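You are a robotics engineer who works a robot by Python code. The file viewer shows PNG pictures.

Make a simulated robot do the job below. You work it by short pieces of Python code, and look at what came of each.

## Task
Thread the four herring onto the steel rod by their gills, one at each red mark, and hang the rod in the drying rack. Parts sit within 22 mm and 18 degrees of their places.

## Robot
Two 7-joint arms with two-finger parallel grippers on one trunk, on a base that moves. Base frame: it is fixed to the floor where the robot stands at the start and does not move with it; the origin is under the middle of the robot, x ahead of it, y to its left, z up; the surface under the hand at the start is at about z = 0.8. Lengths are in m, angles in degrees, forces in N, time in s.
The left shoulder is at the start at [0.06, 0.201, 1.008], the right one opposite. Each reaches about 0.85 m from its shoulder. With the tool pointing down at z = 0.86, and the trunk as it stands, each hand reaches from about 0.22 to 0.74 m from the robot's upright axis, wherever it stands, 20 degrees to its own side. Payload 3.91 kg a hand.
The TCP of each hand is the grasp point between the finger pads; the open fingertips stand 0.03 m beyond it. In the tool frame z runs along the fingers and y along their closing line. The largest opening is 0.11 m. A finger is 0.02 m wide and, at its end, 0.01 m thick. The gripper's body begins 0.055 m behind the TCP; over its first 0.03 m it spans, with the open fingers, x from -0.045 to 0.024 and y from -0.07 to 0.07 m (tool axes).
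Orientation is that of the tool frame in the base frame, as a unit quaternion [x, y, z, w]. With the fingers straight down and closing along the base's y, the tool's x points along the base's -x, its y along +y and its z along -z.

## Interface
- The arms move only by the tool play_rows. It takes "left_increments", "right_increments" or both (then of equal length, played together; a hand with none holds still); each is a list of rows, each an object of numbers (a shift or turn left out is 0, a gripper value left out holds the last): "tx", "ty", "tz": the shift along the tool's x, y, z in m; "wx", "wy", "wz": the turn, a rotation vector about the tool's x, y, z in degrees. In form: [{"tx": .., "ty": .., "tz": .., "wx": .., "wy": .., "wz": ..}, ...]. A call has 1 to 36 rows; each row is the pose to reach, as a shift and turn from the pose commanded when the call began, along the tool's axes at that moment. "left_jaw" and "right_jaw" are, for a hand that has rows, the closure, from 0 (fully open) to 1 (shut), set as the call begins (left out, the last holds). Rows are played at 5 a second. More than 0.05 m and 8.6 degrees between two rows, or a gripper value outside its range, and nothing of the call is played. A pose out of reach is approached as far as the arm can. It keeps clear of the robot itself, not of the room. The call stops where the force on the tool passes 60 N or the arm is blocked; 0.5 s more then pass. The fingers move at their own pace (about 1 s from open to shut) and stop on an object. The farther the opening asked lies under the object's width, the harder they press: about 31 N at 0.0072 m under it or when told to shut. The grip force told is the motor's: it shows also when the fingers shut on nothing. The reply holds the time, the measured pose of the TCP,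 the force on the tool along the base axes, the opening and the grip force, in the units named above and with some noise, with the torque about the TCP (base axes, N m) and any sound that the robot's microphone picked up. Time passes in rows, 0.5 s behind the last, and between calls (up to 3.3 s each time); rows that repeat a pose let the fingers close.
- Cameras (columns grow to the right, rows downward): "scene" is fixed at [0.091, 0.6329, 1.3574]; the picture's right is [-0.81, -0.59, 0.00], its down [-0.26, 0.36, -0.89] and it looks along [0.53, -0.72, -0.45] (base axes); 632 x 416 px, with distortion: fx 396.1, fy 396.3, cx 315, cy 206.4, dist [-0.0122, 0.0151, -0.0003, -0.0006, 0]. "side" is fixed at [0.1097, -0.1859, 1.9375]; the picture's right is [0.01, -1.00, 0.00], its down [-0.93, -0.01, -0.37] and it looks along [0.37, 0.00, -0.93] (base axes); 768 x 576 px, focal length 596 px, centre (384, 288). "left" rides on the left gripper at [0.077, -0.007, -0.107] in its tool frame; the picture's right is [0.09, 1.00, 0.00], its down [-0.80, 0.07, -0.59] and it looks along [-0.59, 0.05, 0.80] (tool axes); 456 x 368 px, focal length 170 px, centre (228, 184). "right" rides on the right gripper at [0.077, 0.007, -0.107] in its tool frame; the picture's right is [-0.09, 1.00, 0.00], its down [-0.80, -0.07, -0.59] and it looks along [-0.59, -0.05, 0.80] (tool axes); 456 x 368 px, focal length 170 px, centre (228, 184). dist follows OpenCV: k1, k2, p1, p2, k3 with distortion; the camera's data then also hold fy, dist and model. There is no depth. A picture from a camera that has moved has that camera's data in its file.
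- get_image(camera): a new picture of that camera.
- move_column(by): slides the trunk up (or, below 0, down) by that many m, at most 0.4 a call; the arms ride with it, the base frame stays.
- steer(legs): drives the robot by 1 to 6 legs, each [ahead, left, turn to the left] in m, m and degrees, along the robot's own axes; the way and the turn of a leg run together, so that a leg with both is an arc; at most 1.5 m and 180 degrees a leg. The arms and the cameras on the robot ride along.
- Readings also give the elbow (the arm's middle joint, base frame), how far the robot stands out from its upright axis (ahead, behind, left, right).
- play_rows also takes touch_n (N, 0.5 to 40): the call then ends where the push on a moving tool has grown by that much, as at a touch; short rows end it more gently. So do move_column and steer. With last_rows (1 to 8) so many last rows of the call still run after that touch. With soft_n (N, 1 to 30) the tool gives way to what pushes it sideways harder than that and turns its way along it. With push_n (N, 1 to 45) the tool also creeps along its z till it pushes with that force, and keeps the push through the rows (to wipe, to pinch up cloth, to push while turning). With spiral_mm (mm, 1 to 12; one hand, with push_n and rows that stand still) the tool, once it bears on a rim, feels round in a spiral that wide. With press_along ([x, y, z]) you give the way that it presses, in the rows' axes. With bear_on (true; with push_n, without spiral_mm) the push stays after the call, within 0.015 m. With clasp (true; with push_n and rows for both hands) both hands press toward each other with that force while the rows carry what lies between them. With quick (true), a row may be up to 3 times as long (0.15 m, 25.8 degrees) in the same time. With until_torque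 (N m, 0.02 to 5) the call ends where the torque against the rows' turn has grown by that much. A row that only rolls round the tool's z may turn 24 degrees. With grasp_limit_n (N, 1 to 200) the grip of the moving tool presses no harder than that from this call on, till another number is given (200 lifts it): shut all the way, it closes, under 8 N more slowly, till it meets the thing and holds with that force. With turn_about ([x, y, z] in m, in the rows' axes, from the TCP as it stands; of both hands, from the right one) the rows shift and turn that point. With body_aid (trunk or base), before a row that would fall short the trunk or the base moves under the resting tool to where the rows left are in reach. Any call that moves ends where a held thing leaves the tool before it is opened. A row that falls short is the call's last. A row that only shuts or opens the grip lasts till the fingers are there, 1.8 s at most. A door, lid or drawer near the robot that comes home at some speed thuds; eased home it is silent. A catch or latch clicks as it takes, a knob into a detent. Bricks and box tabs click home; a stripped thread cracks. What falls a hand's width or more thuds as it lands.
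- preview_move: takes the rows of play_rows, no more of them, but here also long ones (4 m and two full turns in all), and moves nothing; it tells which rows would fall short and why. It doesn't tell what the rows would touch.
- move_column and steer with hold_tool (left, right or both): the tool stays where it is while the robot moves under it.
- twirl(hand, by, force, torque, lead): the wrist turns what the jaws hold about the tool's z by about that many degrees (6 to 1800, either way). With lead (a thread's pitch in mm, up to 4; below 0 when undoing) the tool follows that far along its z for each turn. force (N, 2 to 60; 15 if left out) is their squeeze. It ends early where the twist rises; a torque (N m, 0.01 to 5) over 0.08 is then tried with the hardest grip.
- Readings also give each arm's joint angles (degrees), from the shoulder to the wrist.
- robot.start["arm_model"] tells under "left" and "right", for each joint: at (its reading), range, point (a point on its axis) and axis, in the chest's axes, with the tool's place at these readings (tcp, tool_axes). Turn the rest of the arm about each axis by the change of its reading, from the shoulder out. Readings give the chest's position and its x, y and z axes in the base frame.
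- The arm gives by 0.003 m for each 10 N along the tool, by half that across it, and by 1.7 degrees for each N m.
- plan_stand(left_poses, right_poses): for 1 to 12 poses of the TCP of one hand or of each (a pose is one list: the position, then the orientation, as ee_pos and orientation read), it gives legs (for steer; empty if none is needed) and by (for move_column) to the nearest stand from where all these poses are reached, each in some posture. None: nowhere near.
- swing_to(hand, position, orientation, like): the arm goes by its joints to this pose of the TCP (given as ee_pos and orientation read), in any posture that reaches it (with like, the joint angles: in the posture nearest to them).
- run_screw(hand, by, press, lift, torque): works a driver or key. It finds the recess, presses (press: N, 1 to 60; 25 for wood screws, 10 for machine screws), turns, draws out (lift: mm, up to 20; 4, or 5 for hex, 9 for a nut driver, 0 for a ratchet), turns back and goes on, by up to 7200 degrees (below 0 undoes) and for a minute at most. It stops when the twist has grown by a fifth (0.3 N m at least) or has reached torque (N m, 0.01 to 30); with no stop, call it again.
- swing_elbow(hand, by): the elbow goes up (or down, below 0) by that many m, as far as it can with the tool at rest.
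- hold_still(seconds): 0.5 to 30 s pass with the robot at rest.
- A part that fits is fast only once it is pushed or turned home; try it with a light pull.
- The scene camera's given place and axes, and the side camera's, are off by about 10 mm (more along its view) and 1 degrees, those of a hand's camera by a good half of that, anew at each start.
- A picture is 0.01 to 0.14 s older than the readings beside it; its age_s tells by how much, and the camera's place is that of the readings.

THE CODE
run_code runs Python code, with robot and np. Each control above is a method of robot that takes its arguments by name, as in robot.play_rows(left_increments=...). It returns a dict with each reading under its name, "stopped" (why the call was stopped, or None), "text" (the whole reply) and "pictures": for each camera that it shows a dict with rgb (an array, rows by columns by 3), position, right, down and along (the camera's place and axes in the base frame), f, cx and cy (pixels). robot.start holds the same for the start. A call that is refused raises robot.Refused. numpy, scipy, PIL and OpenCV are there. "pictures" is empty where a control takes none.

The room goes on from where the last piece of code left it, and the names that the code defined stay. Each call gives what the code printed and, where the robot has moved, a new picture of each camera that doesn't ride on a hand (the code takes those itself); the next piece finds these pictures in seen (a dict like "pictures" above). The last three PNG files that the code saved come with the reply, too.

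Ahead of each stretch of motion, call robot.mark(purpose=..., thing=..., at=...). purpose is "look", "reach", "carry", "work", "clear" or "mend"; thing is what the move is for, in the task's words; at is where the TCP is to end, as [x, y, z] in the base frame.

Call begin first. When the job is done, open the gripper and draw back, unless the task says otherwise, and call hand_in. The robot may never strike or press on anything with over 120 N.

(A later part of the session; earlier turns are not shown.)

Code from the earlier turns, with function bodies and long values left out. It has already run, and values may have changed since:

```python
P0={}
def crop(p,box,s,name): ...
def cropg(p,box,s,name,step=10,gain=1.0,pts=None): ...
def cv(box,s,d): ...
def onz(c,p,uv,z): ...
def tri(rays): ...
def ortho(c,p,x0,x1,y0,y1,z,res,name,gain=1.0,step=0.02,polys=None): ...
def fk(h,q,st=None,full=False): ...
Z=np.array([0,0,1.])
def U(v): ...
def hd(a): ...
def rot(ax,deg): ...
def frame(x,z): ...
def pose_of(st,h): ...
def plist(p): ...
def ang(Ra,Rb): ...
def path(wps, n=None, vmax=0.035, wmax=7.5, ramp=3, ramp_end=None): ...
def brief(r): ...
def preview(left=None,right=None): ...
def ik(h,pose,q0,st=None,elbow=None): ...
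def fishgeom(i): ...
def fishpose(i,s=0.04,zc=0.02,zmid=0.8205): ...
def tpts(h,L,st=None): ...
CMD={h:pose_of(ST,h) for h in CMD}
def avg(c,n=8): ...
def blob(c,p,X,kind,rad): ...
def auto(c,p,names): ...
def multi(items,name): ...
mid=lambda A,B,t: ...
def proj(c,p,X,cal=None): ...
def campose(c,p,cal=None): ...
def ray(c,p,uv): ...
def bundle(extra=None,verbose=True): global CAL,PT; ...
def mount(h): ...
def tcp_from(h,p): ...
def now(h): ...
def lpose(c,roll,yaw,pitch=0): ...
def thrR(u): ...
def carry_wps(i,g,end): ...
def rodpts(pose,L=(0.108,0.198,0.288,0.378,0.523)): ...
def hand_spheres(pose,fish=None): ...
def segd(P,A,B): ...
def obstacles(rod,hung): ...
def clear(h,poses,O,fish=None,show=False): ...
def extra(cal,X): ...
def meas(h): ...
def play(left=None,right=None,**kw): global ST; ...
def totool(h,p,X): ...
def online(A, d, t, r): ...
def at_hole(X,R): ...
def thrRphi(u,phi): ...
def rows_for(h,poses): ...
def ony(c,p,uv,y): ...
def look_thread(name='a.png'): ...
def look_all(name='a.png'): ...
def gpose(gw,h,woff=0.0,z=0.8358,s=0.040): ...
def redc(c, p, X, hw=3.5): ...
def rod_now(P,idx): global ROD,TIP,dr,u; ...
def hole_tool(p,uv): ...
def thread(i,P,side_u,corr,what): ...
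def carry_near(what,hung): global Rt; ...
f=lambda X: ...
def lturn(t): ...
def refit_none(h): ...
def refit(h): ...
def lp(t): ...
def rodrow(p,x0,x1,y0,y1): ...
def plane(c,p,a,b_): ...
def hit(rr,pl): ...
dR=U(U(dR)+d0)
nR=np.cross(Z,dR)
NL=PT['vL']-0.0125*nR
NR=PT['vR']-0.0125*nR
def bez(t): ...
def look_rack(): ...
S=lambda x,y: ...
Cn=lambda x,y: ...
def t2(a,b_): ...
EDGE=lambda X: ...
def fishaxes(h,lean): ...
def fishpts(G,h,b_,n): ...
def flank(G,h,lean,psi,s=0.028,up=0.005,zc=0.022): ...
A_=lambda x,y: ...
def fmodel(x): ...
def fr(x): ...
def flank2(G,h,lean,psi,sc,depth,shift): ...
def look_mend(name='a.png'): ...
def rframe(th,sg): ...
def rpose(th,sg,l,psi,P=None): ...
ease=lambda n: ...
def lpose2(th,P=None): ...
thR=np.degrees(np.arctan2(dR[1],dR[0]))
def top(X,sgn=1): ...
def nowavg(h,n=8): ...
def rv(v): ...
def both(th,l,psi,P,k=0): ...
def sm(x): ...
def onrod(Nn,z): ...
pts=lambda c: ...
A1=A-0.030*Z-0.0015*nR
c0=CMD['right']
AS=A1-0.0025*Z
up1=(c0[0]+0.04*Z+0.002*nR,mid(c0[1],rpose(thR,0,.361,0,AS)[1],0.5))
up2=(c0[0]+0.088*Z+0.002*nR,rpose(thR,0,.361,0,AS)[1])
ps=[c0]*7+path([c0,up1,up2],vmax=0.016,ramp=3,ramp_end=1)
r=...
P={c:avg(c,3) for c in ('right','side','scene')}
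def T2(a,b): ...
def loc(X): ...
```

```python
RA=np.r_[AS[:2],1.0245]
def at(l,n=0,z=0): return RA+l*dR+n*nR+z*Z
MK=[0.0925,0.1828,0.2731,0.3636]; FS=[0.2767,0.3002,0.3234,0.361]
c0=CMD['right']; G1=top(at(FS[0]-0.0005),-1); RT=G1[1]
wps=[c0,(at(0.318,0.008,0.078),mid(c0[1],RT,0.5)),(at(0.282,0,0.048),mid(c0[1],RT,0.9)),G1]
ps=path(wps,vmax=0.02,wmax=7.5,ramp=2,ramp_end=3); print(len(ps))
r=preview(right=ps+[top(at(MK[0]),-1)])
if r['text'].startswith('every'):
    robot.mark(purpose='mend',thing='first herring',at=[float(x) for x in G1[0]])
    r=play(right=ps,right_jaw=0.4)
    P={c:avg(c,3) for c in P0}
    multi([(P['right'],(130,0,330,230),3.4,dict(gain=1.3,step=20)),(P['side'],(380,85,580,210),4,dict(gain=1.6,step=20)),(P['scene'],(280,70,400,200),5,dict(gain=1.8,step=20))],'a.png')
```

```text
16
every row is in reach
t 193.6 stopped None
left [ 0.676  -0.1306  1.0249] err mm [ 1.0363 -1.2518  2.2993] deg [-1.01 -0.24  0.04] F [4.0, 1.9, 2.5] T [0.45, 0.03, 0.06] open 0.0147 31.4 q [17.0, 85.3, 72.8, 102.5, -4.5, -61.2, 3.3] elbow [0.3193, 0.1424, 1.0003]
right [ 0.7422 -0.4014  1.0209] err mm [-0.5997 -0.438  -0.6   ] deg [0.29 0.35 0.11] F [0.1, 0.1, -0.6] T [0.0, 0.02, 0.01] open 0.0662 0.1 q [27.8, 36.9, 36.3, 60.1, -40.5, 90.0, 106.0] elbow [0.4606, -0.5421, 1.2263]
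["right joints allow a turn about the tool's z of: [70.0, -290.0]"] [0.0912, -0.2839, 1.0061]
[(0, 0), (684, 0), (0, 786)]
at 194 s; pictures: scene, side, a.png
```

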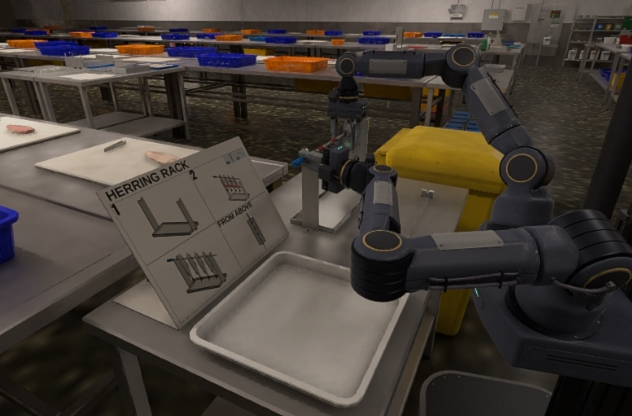

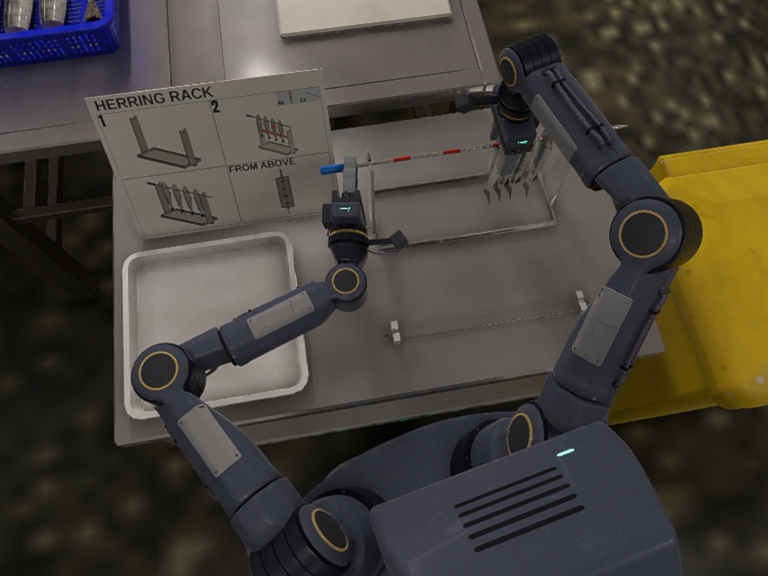

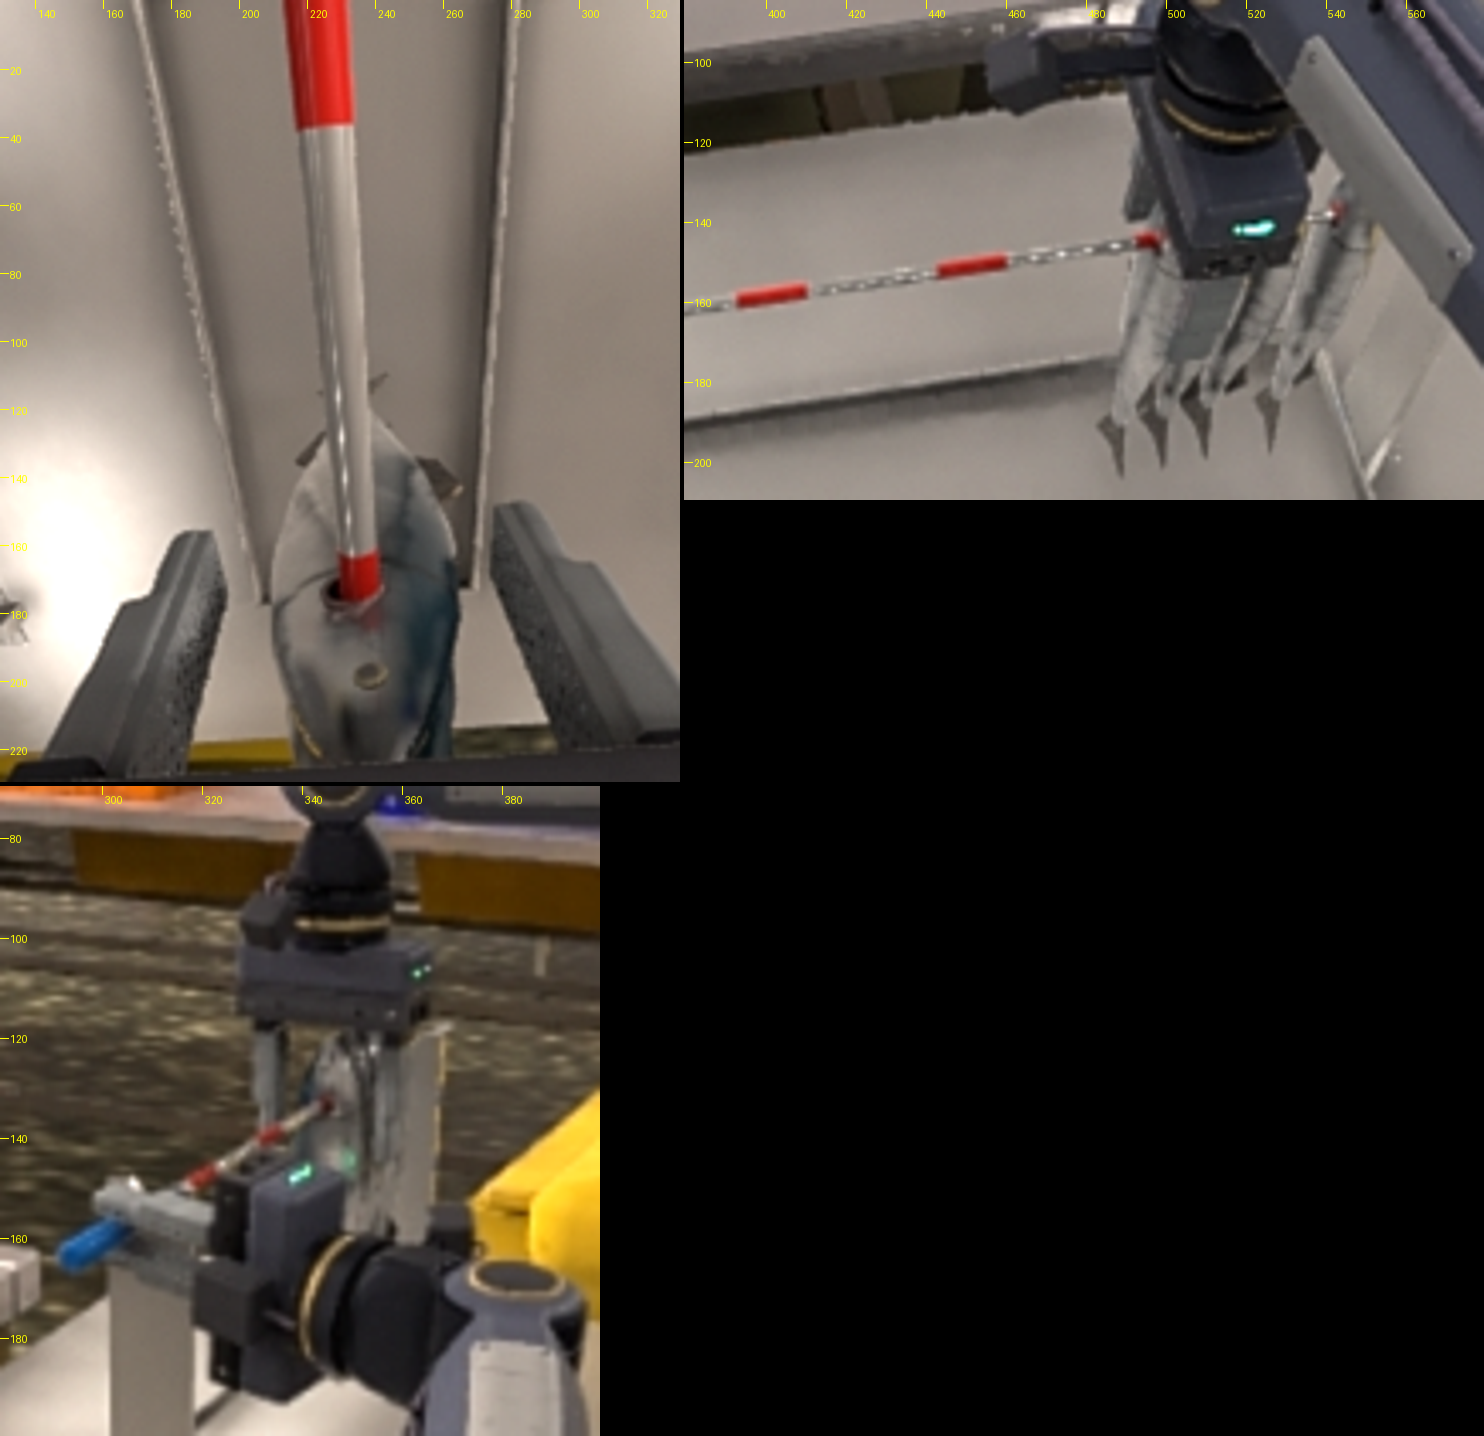

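```python
r=play(right=[CMD['right']],right_jaw=1.0,grasp_limit_n=10)
P={c:avg(c,3) for c in P0}
def look_slide(P):
    multi([(P['right'],(130,0,330,230),3.4,dict(gain=1.3,step=20)),(P['side'],(340,85,580,210),3.35,dict(gain=1.6,step=20)),(P['scene'],(280,70,400,200),5,dict(gain=1.8,step=20)),(P['left'],(150,0,456,200),2.9,dict(step=20))],'a.png')
look_slide(P)
```

```text
t 195.5 stopped None
left [ 0.676  -0.1307  1.0249] err mm [ 1.0363 -1.3518  2.2993] deg [-1.01 -0.24  0.04] F [2.7, 1.3, 2.7] T [0.4, 0.07, 0.07] open 0.0147 30.3 q [17.0, 85.3, 72.8, 102.5, -4.5, -61.2, 3.3] elbow [0.3193, 0.1424, 1.0003]
right [ 0.7427 -0.4011  1.0207] err mm [ 0.1265 -0.0988 -0.6972] deg [-0.04  0.1   0.09] F [0.2, 0.2, -0.3] T [0.0, 0.01, -0.02] open 0.0443 7.8 q [27.7, 36.9, 36.2, 60.2, -40.6, 89.9, 106.1] elbow [0.4597, -0.5406, 1.2287]
['left_mean force: [3.04, 1.45, 2.37]', 'right_mean force: [-0.22, 0.17, 0.18]', "right joints allow a turn about the tool's z of: [70.0, -290.0]"] [0.0912, -0.2839, 1.0061]
[(0, 0), (684, 0), (0, 786), (604, 786)]
at 196 s; pictures: scene, side, a.png
```

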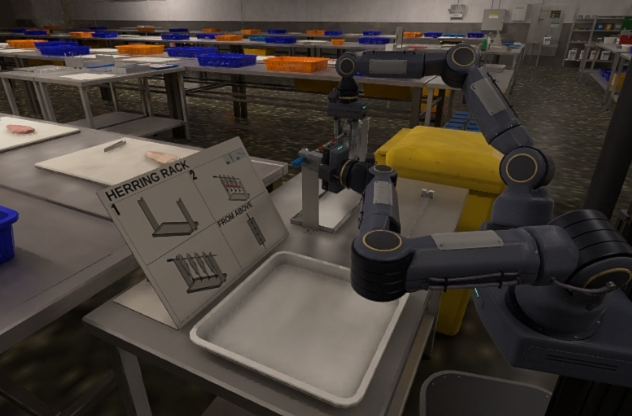

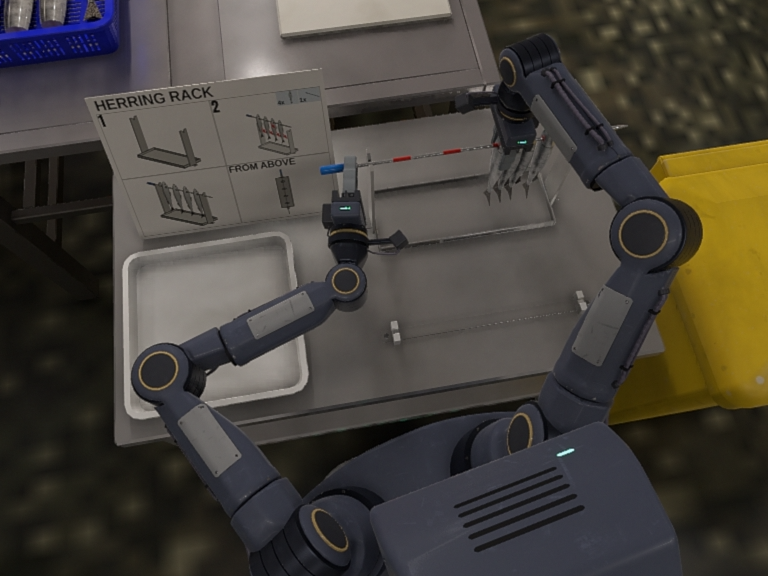

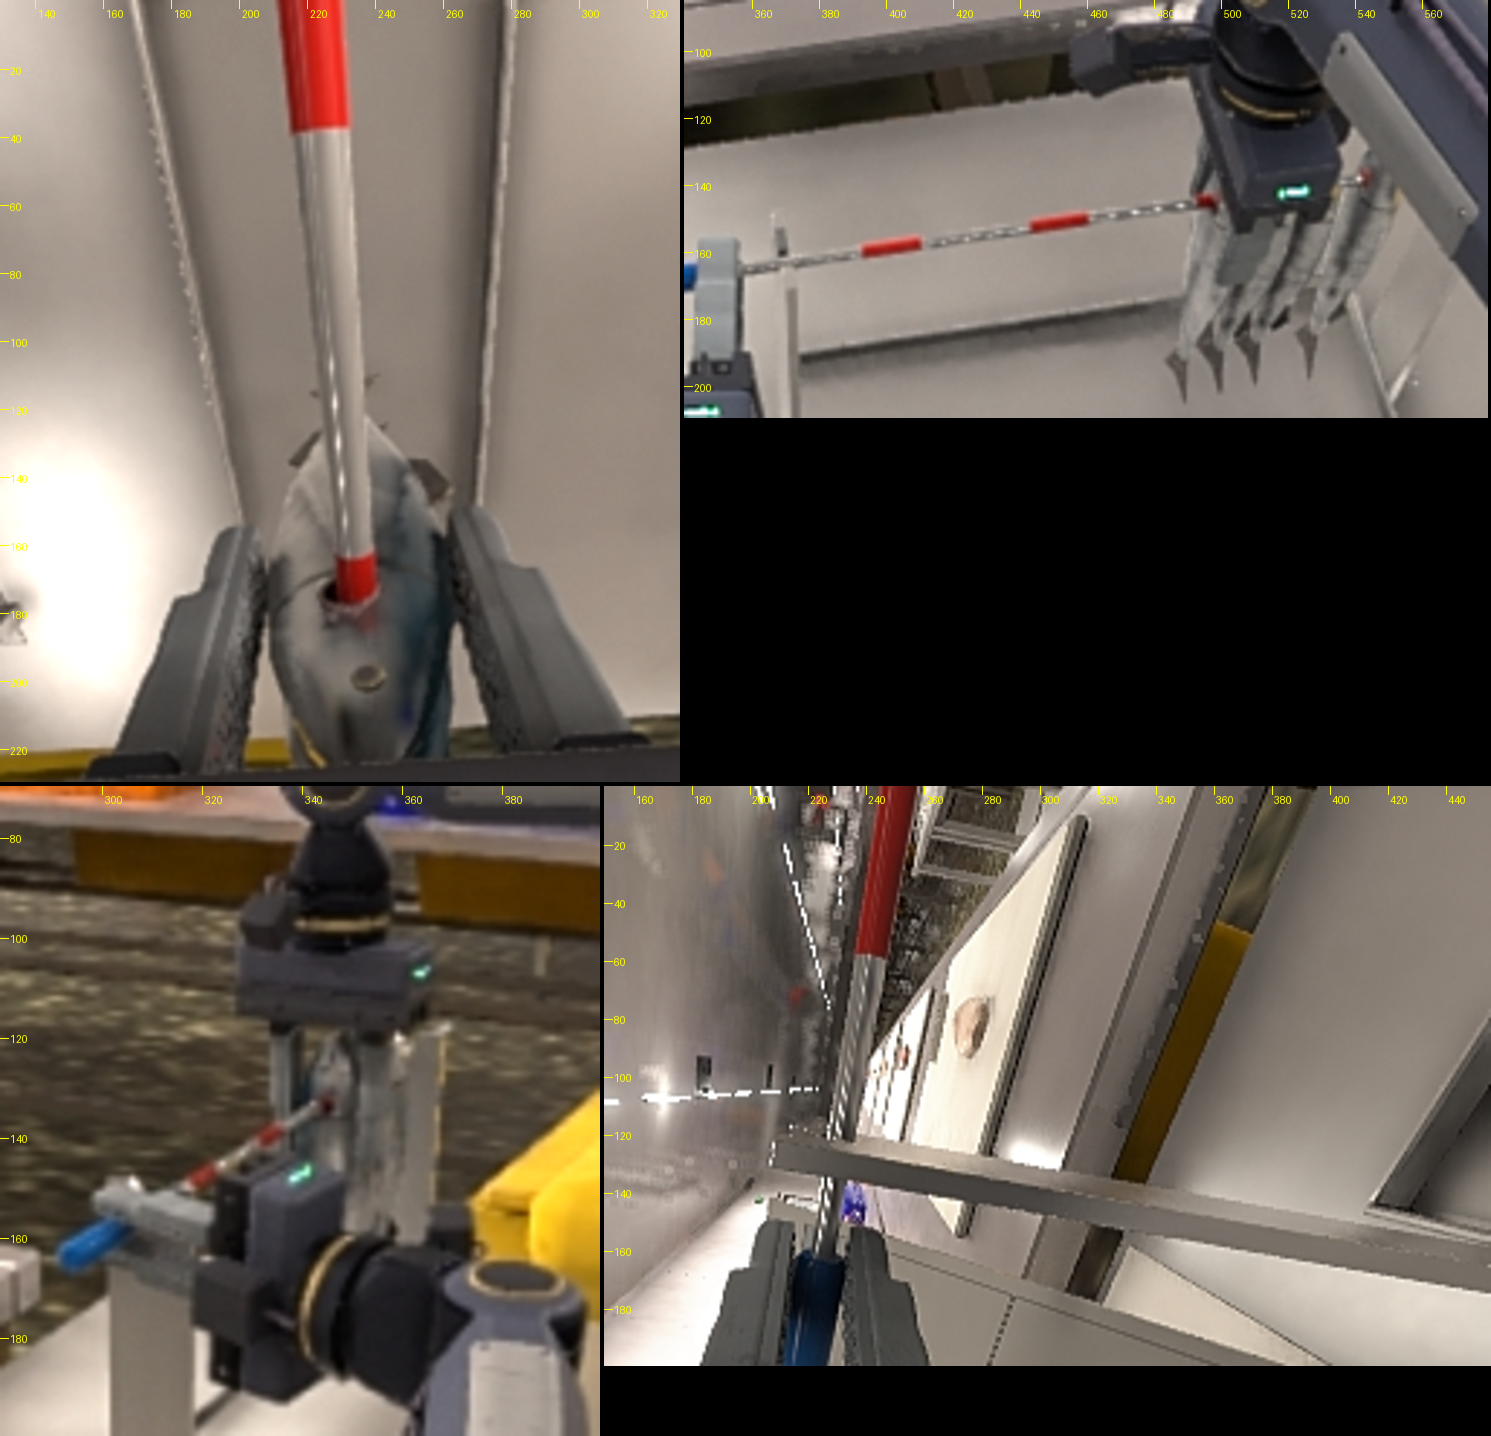

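```python
def slide_rows(dl,vmax=0.018):
    c0=CMD['right']; ps=path([c0,(c0[0]+dl*dR,c0[1])],vmax=vmax,ramp=3,ramp_end=3); n=len(ps)
    lift=[0.0016*min(1,(i+1)/1.5,(n-1-i)/2+0.25) for i in range(n)]
    return [(p+z*Z,R) for (p,R),z in zip(ps,lift)]
ps=slide_rows(MK[0]-FS[0]); r=preview(right=ps)
if r['text'].startswith('every'):
    robot.mark(purpose='mend',thing='first herring',at=[float(x) for x in ps[-1][0]])
    r=play(right=ps)
    P={c:avg(c,3) for c in P0}; look_slide(P)
```

```text
every row is in reach
t 198.8 stopped None
left [ 0.6759 -0.1307  1.0249] err mm [ 0.9363 -1.3518  2.2993] deg [-1.01 -0.24  0.04] F [2.9, 0.9, 2.6] T [0.44, 0.03, 0.06] open 0.0147 31.1 q [16.9, 85.3, 72.8, 102.5, -4.5, -61.3, 3.2] elbow [0.3257, 0.1428, 0.9971]
right [ 0.7091 -0.2194  1.0212] err mm [-0.5782  0.4672 -0.5402] deg [ 0.19  0.35 -0.  ] F [0.9, 0.4, -0.5] T [0.0, 0.01, -0.03] open 0.0437 7.8 q [6.4, 46.9, 36.1, 54.9, -43.9, 92.6, 125.7] elbow [0.4903, -0.4445, 1.2142]
["right joints allow a turn about the tool's z of: [50.0, -300.0]"] [0.0915, -0.2834, 1.006]
[(0, 0), (684, 0), (0, 786), (604, 786)]
at 199 s; pictures: scene, side, a.png
```

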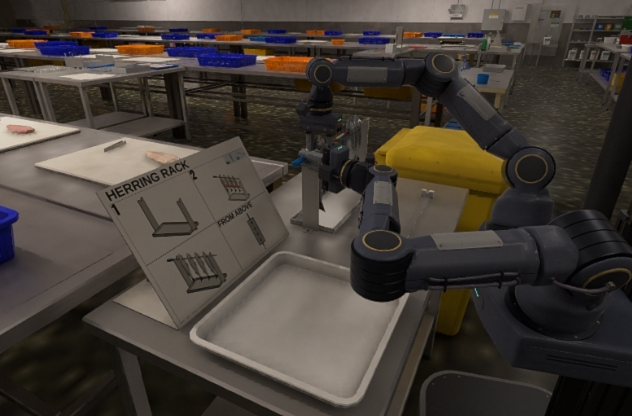

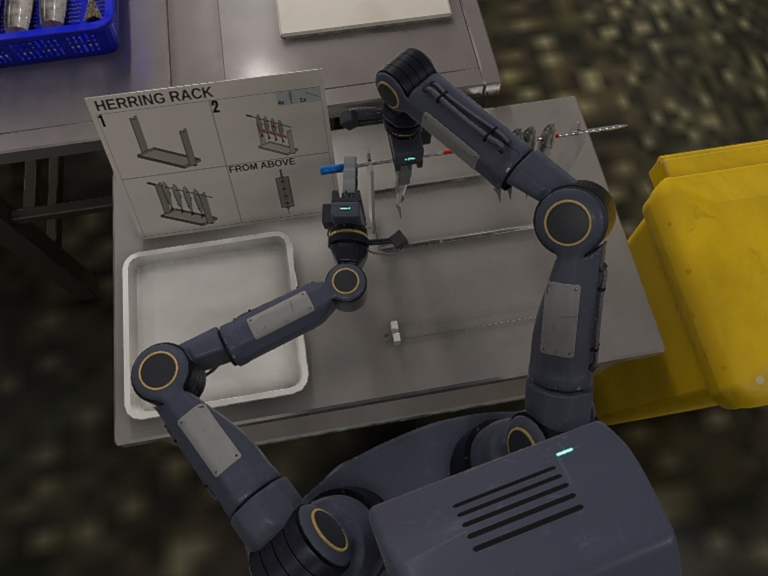

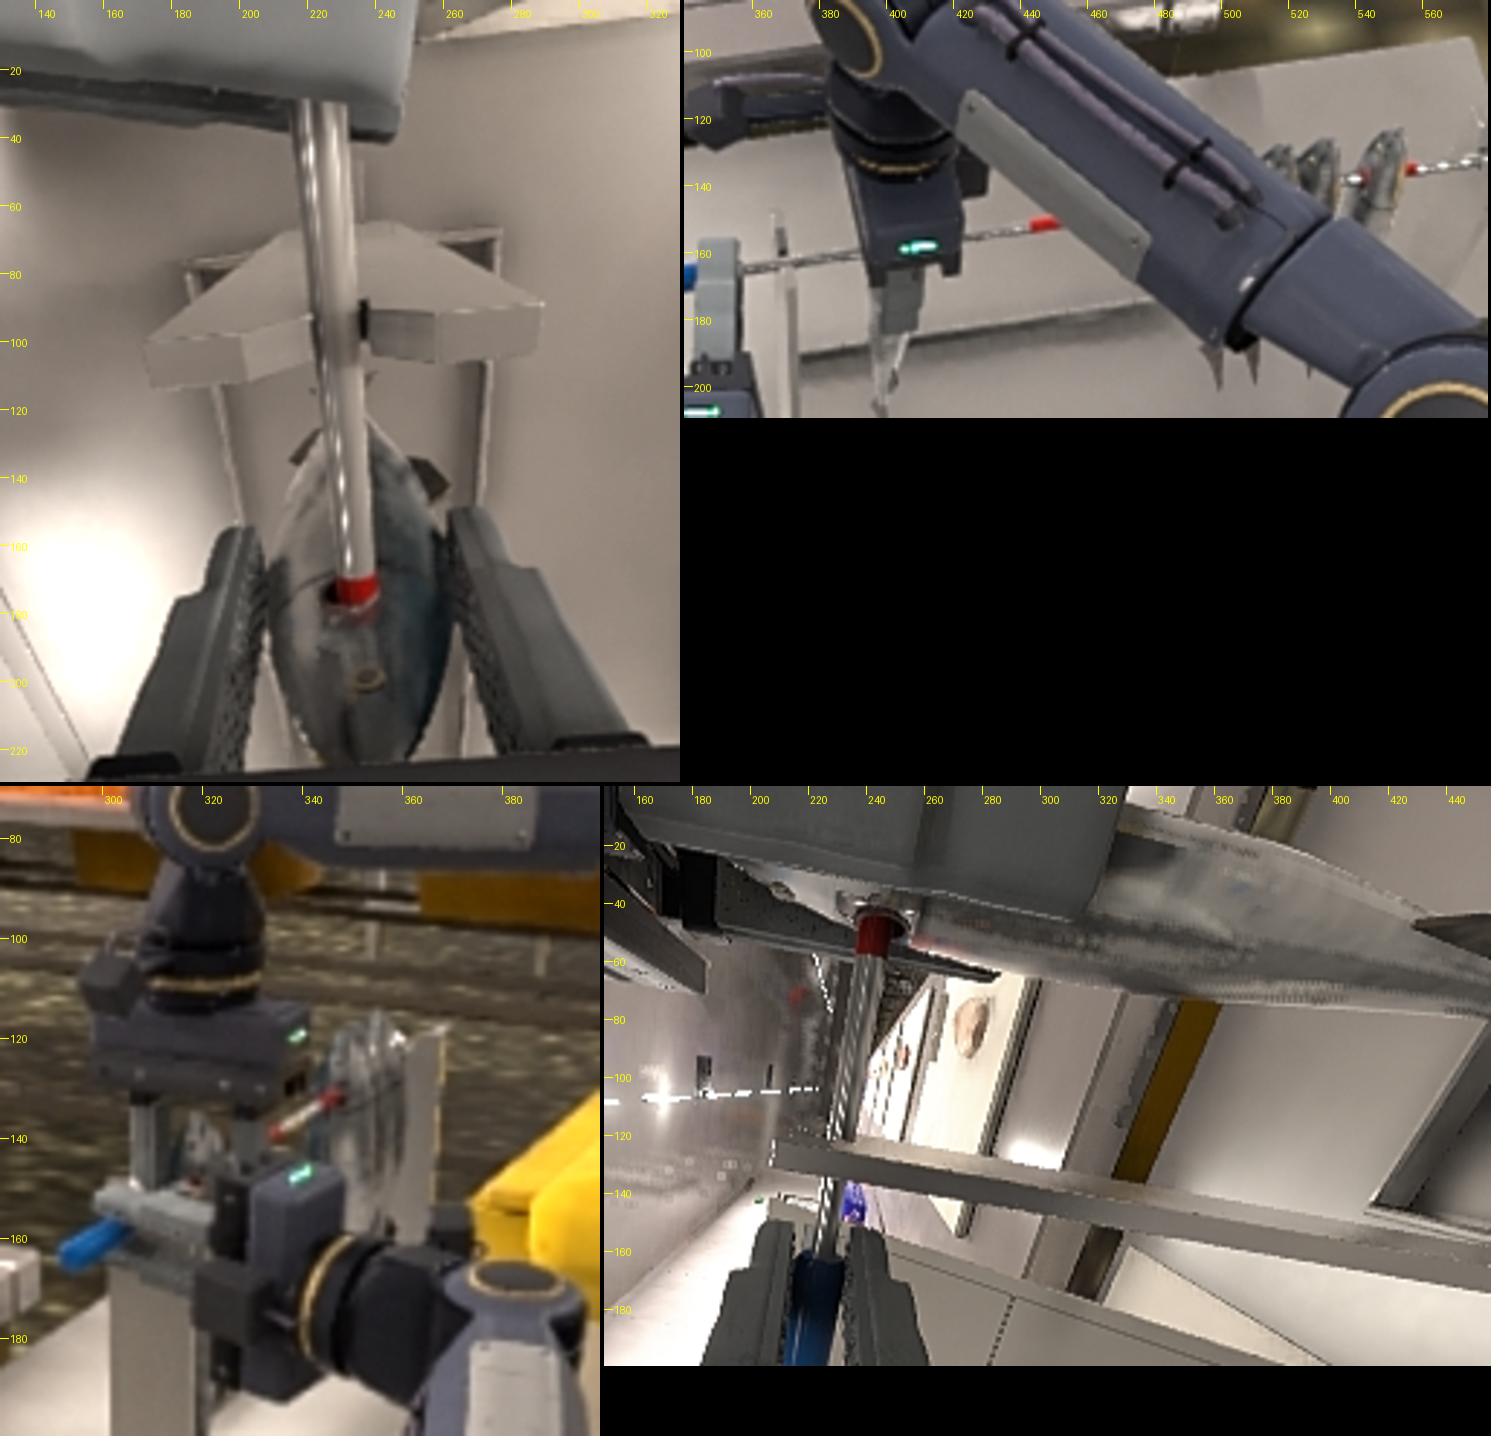

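```python
def goto_fish(i,name):
    c0=CMD['right']; G=top(at(FS[i]-0.0005),-1)
    ps=[c0]*4+path([c0,G],vmax=0.028,ramp=3,ramp_end=3)
    r=preview(right=ps); assert r['text'].startswith('every')
    robot.mark(purpose='mend',thing=name,at=[float(x) for x in G[0]])
    r=play(right=ps,right_jaw=0.42); assert r['stopped'] is None
    assert np.linalg.norm(r['right_contact_force'])<3
    return play(right=[CMD['right']],right_jaw=1.0)
r=goto_fish(1,'second herring')
P={c:avg(c,3) for c in P0}; look_slide(P)
```

```text
every row is in reach
t 202.5 stopped None
left [ 0.6759 -0.1307  1.0249] err mm [ 0.9363 -1.3518  2.2993] deg [-0.96 -0.3  -0.01] F [2.2, 2.2, 2.7] T [0.4, 0.05, 0.0] open 0.0147 30.8 q [17.0, 85.3, 72.8, 102.5, -4.5, -61.1, 3.3] elbow [0.3213, 0.1475, 0.9967]
right [ 0.7464 -0.4247  1.0199] err mm [-0.5916 -0.6149 -1.6   ] deg [ 0.13  0.34 -0.05] F [0.9, -0.7, -0.3] T [-0.01, 0.0, -0.01] open 0.0638 0.0 q [30.4, 36.9, 36.8, 58.8, -40.9, 90.4, 103.1] elbow [0.4592, -0.5484, 1.223]
["right joints allow a turn about the tool's z of: [70.0, -280.0]"] [0.0912, -0.284, 1.006]
t 204.6 stopped None
left [ 0.6759 -0.1307  1.0249] err mm [ 0.9363 -1.3518  2.2993] deg [-0.96 -0.3  -0.01] F [2.1, 1.7, 3.5] T [0.38, 0.06, 0.01] open 0.0147 30.8 q [17.0, 85.3, 72.8, 102.5, -4.5, -61.1, 3.3] elbow [0.3213, 0.1475, 0.9967]
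right [ 0.7462 -0.4244  1.0203] err mm [-0.6868 -0.0849 -1.0996] deg [-0.05  0.22  0.  ] F [-0.8, 0.8, 1.3] T [0.02, -0.01, 0.02] open 0.0435 8.7 q [30.3, 36.8, 36.6, 59.1, -41.0, 90.2, 103.3] elbow [0.4577, -0.5518, 1.2223]
['left_mean force: [2.77, 1.62, 2.69]', 'right_mean force: [0.07, -0.13, 0.0]', "right joints allow a turn about the tool's z of: [70.0, -280.0]"] [0.0912, -0.2839, 1.006]
[(0, 0), (684, 0), (0, 786), (604, 786)]
at 205 s; pictures: scene, side, a.png
```

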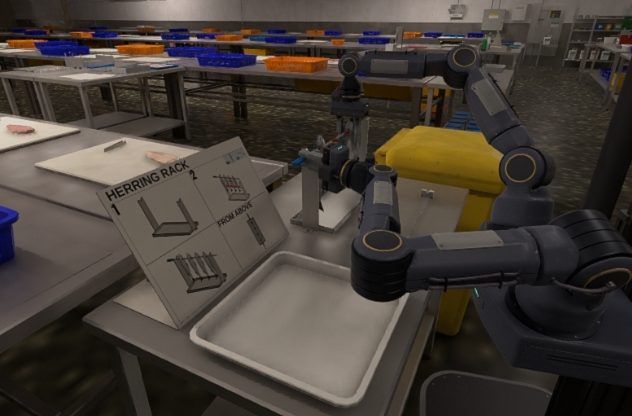

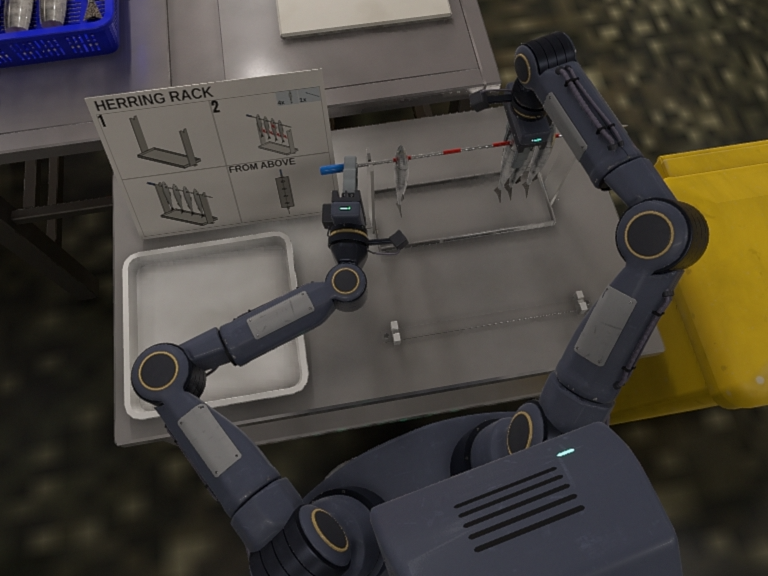

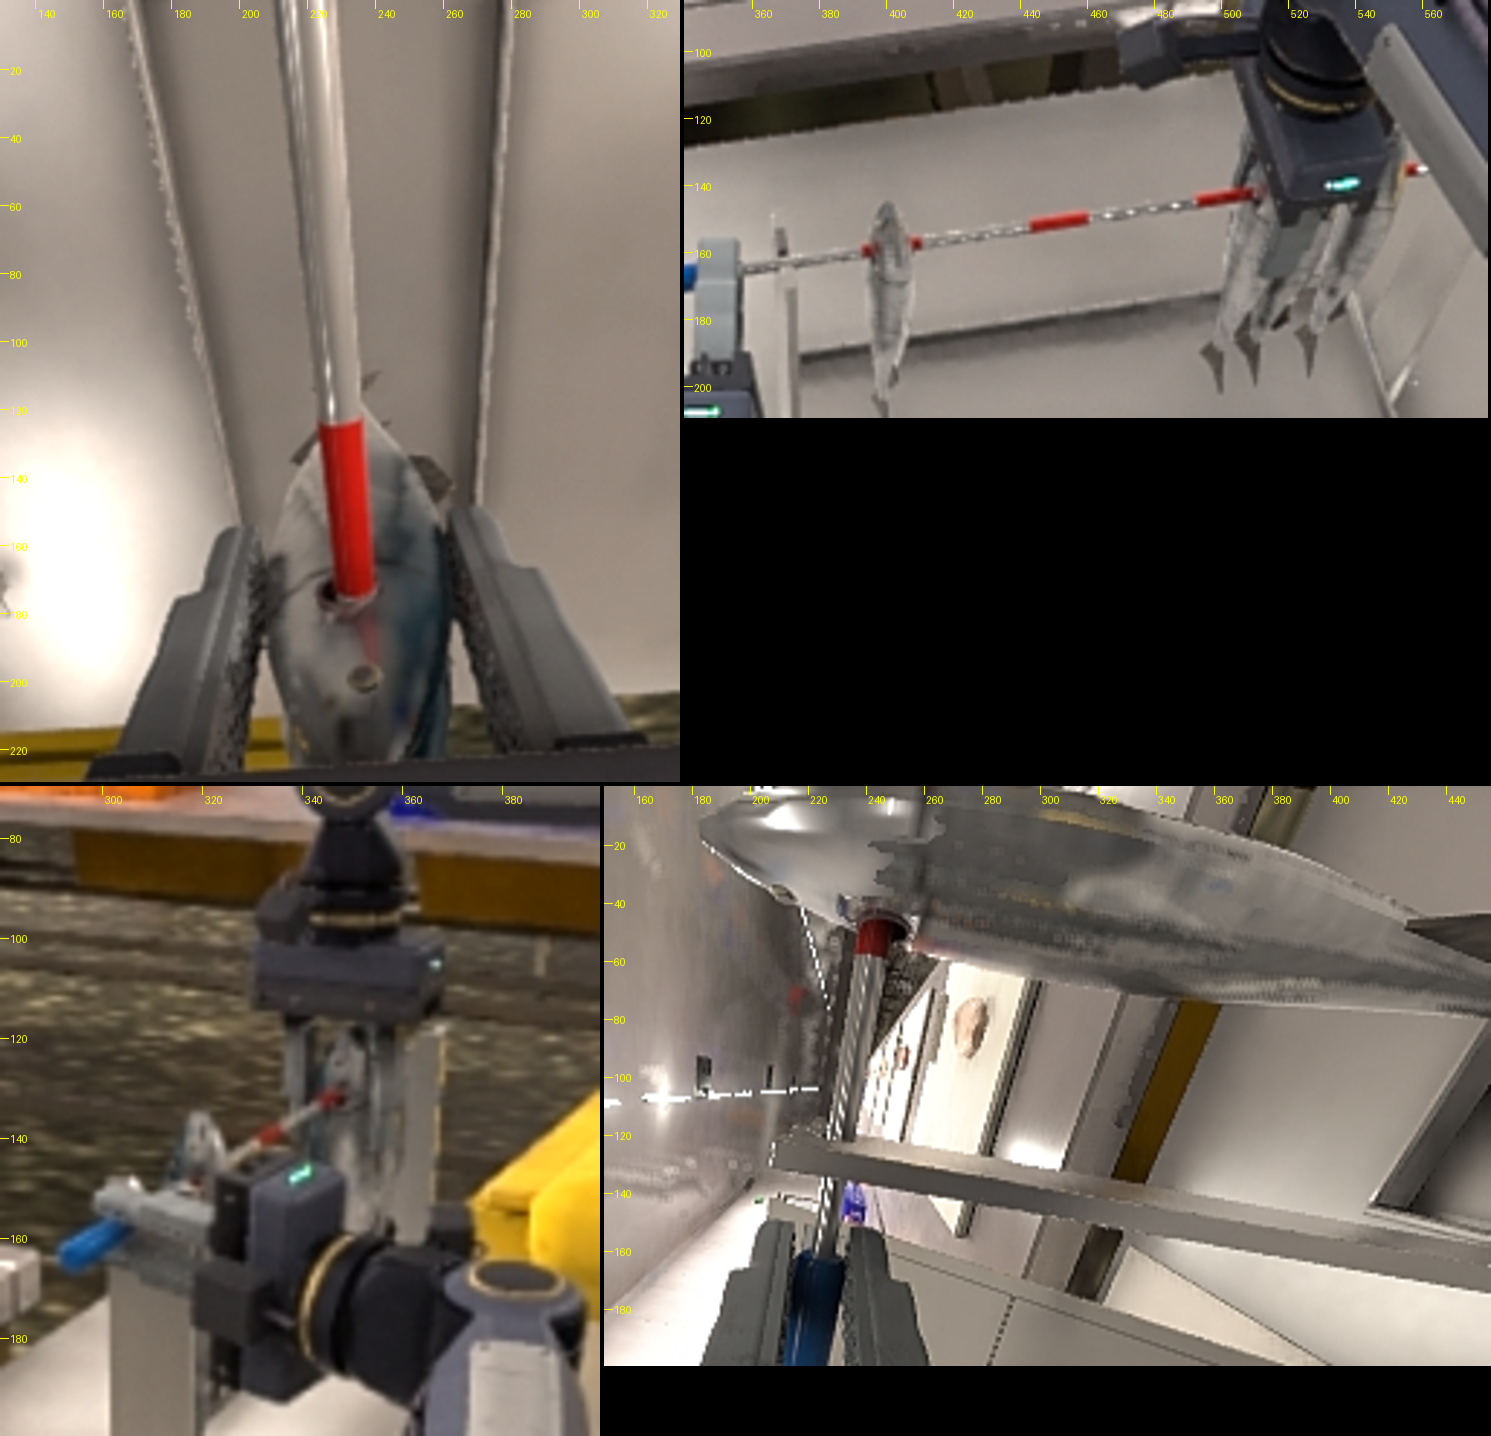

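```python
ps=slide_rows(MK[1]-FS[1]+0.0007); r=preview(right=ps)
if r['text'].startswith('every'):
    robot.mark(purpose='mend',thing='second herring',at=[float(x) for x in ps[-1][0]])
    r=play(right=ps)
    P={c:avg(c,3) for c in P0}; look_slide(P)
```

```text
every row is in reach
t 207.0 stopped None
left [ 0.676  -0.1307  1.0249] err mm [ 1.0363 -1.3518  2.2993] deg [-0.96 -0.3  -0.01] F [2.9, 1.6, 2.2] T [0.41, 0.05, -0.02] open 0.0147 31.0 q [16.9, 85.2, 72.9, 102.5, -4.3, -61.1, 3.2] elbow [0.3213, 0.1475, 0.9967]
right [ 0.7242 -0.3082  1.0204] err mm [-1.7521  1.328  -1.2074] deg [-0.12  0.1  -0.02] F [0.6, 0.5, -0.3] T [-0.04, 0.02, -0.03] open 0.0435 8.4 q [17.0, 40.7, 36.1, 60.1, -42.2, 90.6, 117.4] elbow [0.4765, -0.4953, 1.2223]
["right joints allow a turn about the tool's z of: [60.0, -300.0]"] [0.0921, -0.2826, 1.0056]
[(0, 0), (684, 0), (0, 786), (604, 786)]
at 207 s; pictures: scene, side, a.png
```

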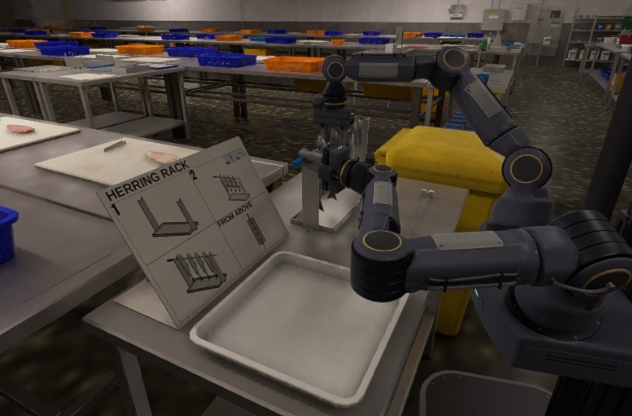

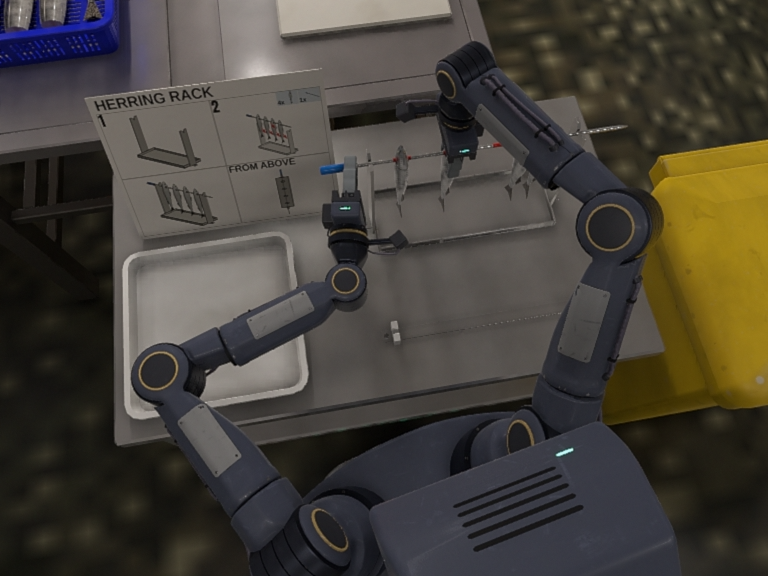

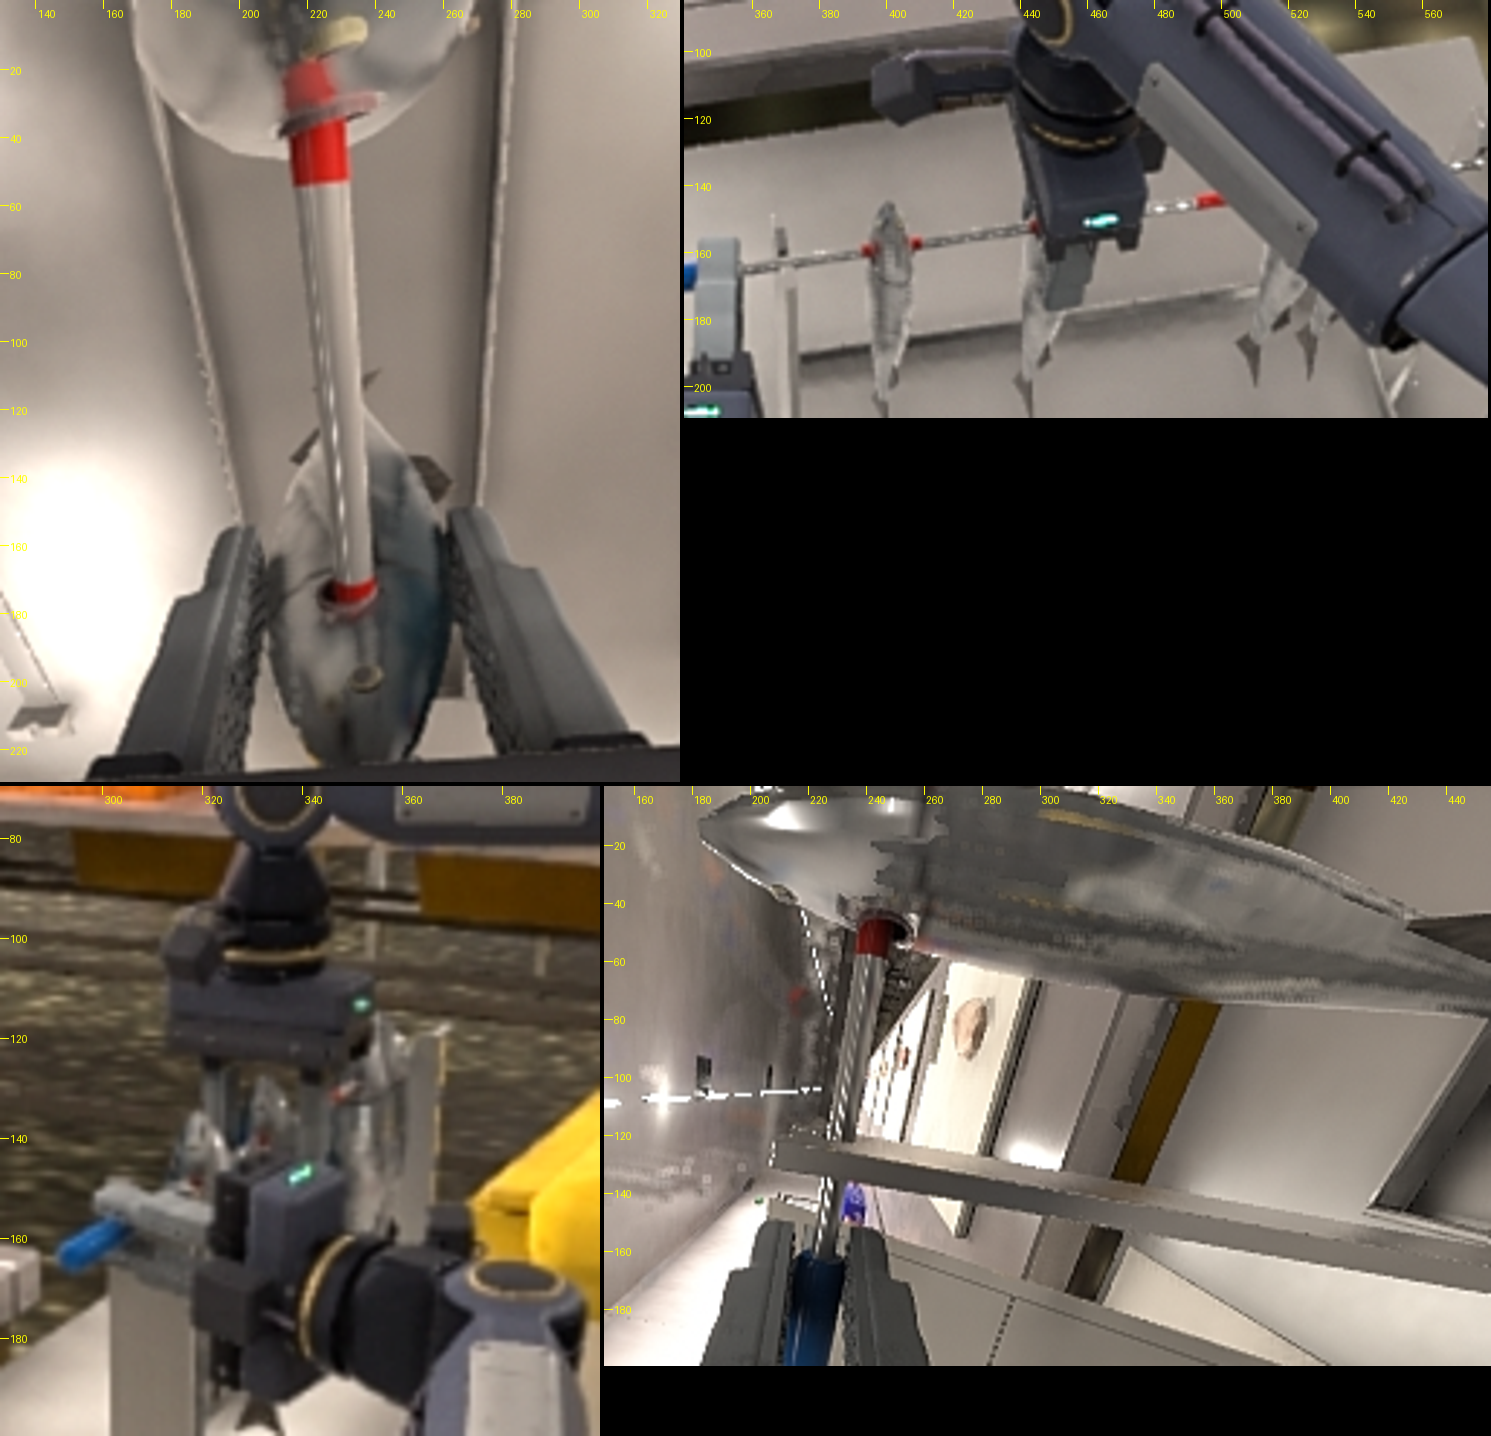

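```python
r=goto_fish(2,'third herring')
P={c:avg(c,3) for c in P0}; look_slide(P)
```

```text
every row is in reach
t 210.3 stopped None
left [ 0.6761 -0.1308  1.0249] err mm [ 1.1363 -1.4518  2.2993] deg [-0.96 -0.3  -0.01] F [2.6, 1.4, 2.8] T [0.41, 0.06, -0.05] open 0.0147 30.9 q [17.0, 85.3, 72.8, 102.5, -4.5, -61.1, 3.3] elbow [0.3213, 0.1475, 0.9967]
right [ 0.7489 -0.447   1.0206] err mm [-2.23  -0.087 -0.9  ] deg [0.15 0.18 0.03] F [0.5, 0.3, 0.0] T [0.0, -0.03, -0.01] open 0.0638 0.1 q [32.5, 36.1, 36.1, 58.5, -40.3, 89.9, 100.3] elbow [0.4538, -0.5567, 1.2262]
["right joints allow a turn about the tool's z of: [80.0, -280.0]"] [0.092, -0.2819, 1.0076]
t 212.4 stopped None
left [ 0.6761 -0.1308  1.0249] err mm [ 1.1363 -1.4518  2.2993] deg [-0.96 -0.3  -0.01] F [3.4, 1.7, 3.0] T [0.4, 0.04, 0.04] open 0.0147 31.1 q [17.0, 85.3, 72.7, 102.5, -4.5, -61.1, 3.3] elbow [0.3213, 0.1475, 0.9967]
right [ 0.7503 -0.4464  1.0208] err mm [-0.5337  0.501  -0.3421] deg [ 0.13 -0.05  0.05] F [-0.6, -0.3, 0.2] T [0.01, 0.0, 0.04] open 0.0438 9.2 q [32.4, 36.2, 36.0, 58.3, -40.2, 89.9, 100.2] elbow [0.4536, -0.5563, 1.2257]
['left_mean force: [3.15, 1.7, 2.64]', 'right_mean force: [0.03, -0.13, 0.06]', "right joints allow a turn about the tool's z of: [80.0, -280.0]"] [0.092, -0.2818, 1.0076]
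[(0, 0), (684, 0), (0, 786), (604, 786)]
at 212 s; pictures: scene, side, a.png
```

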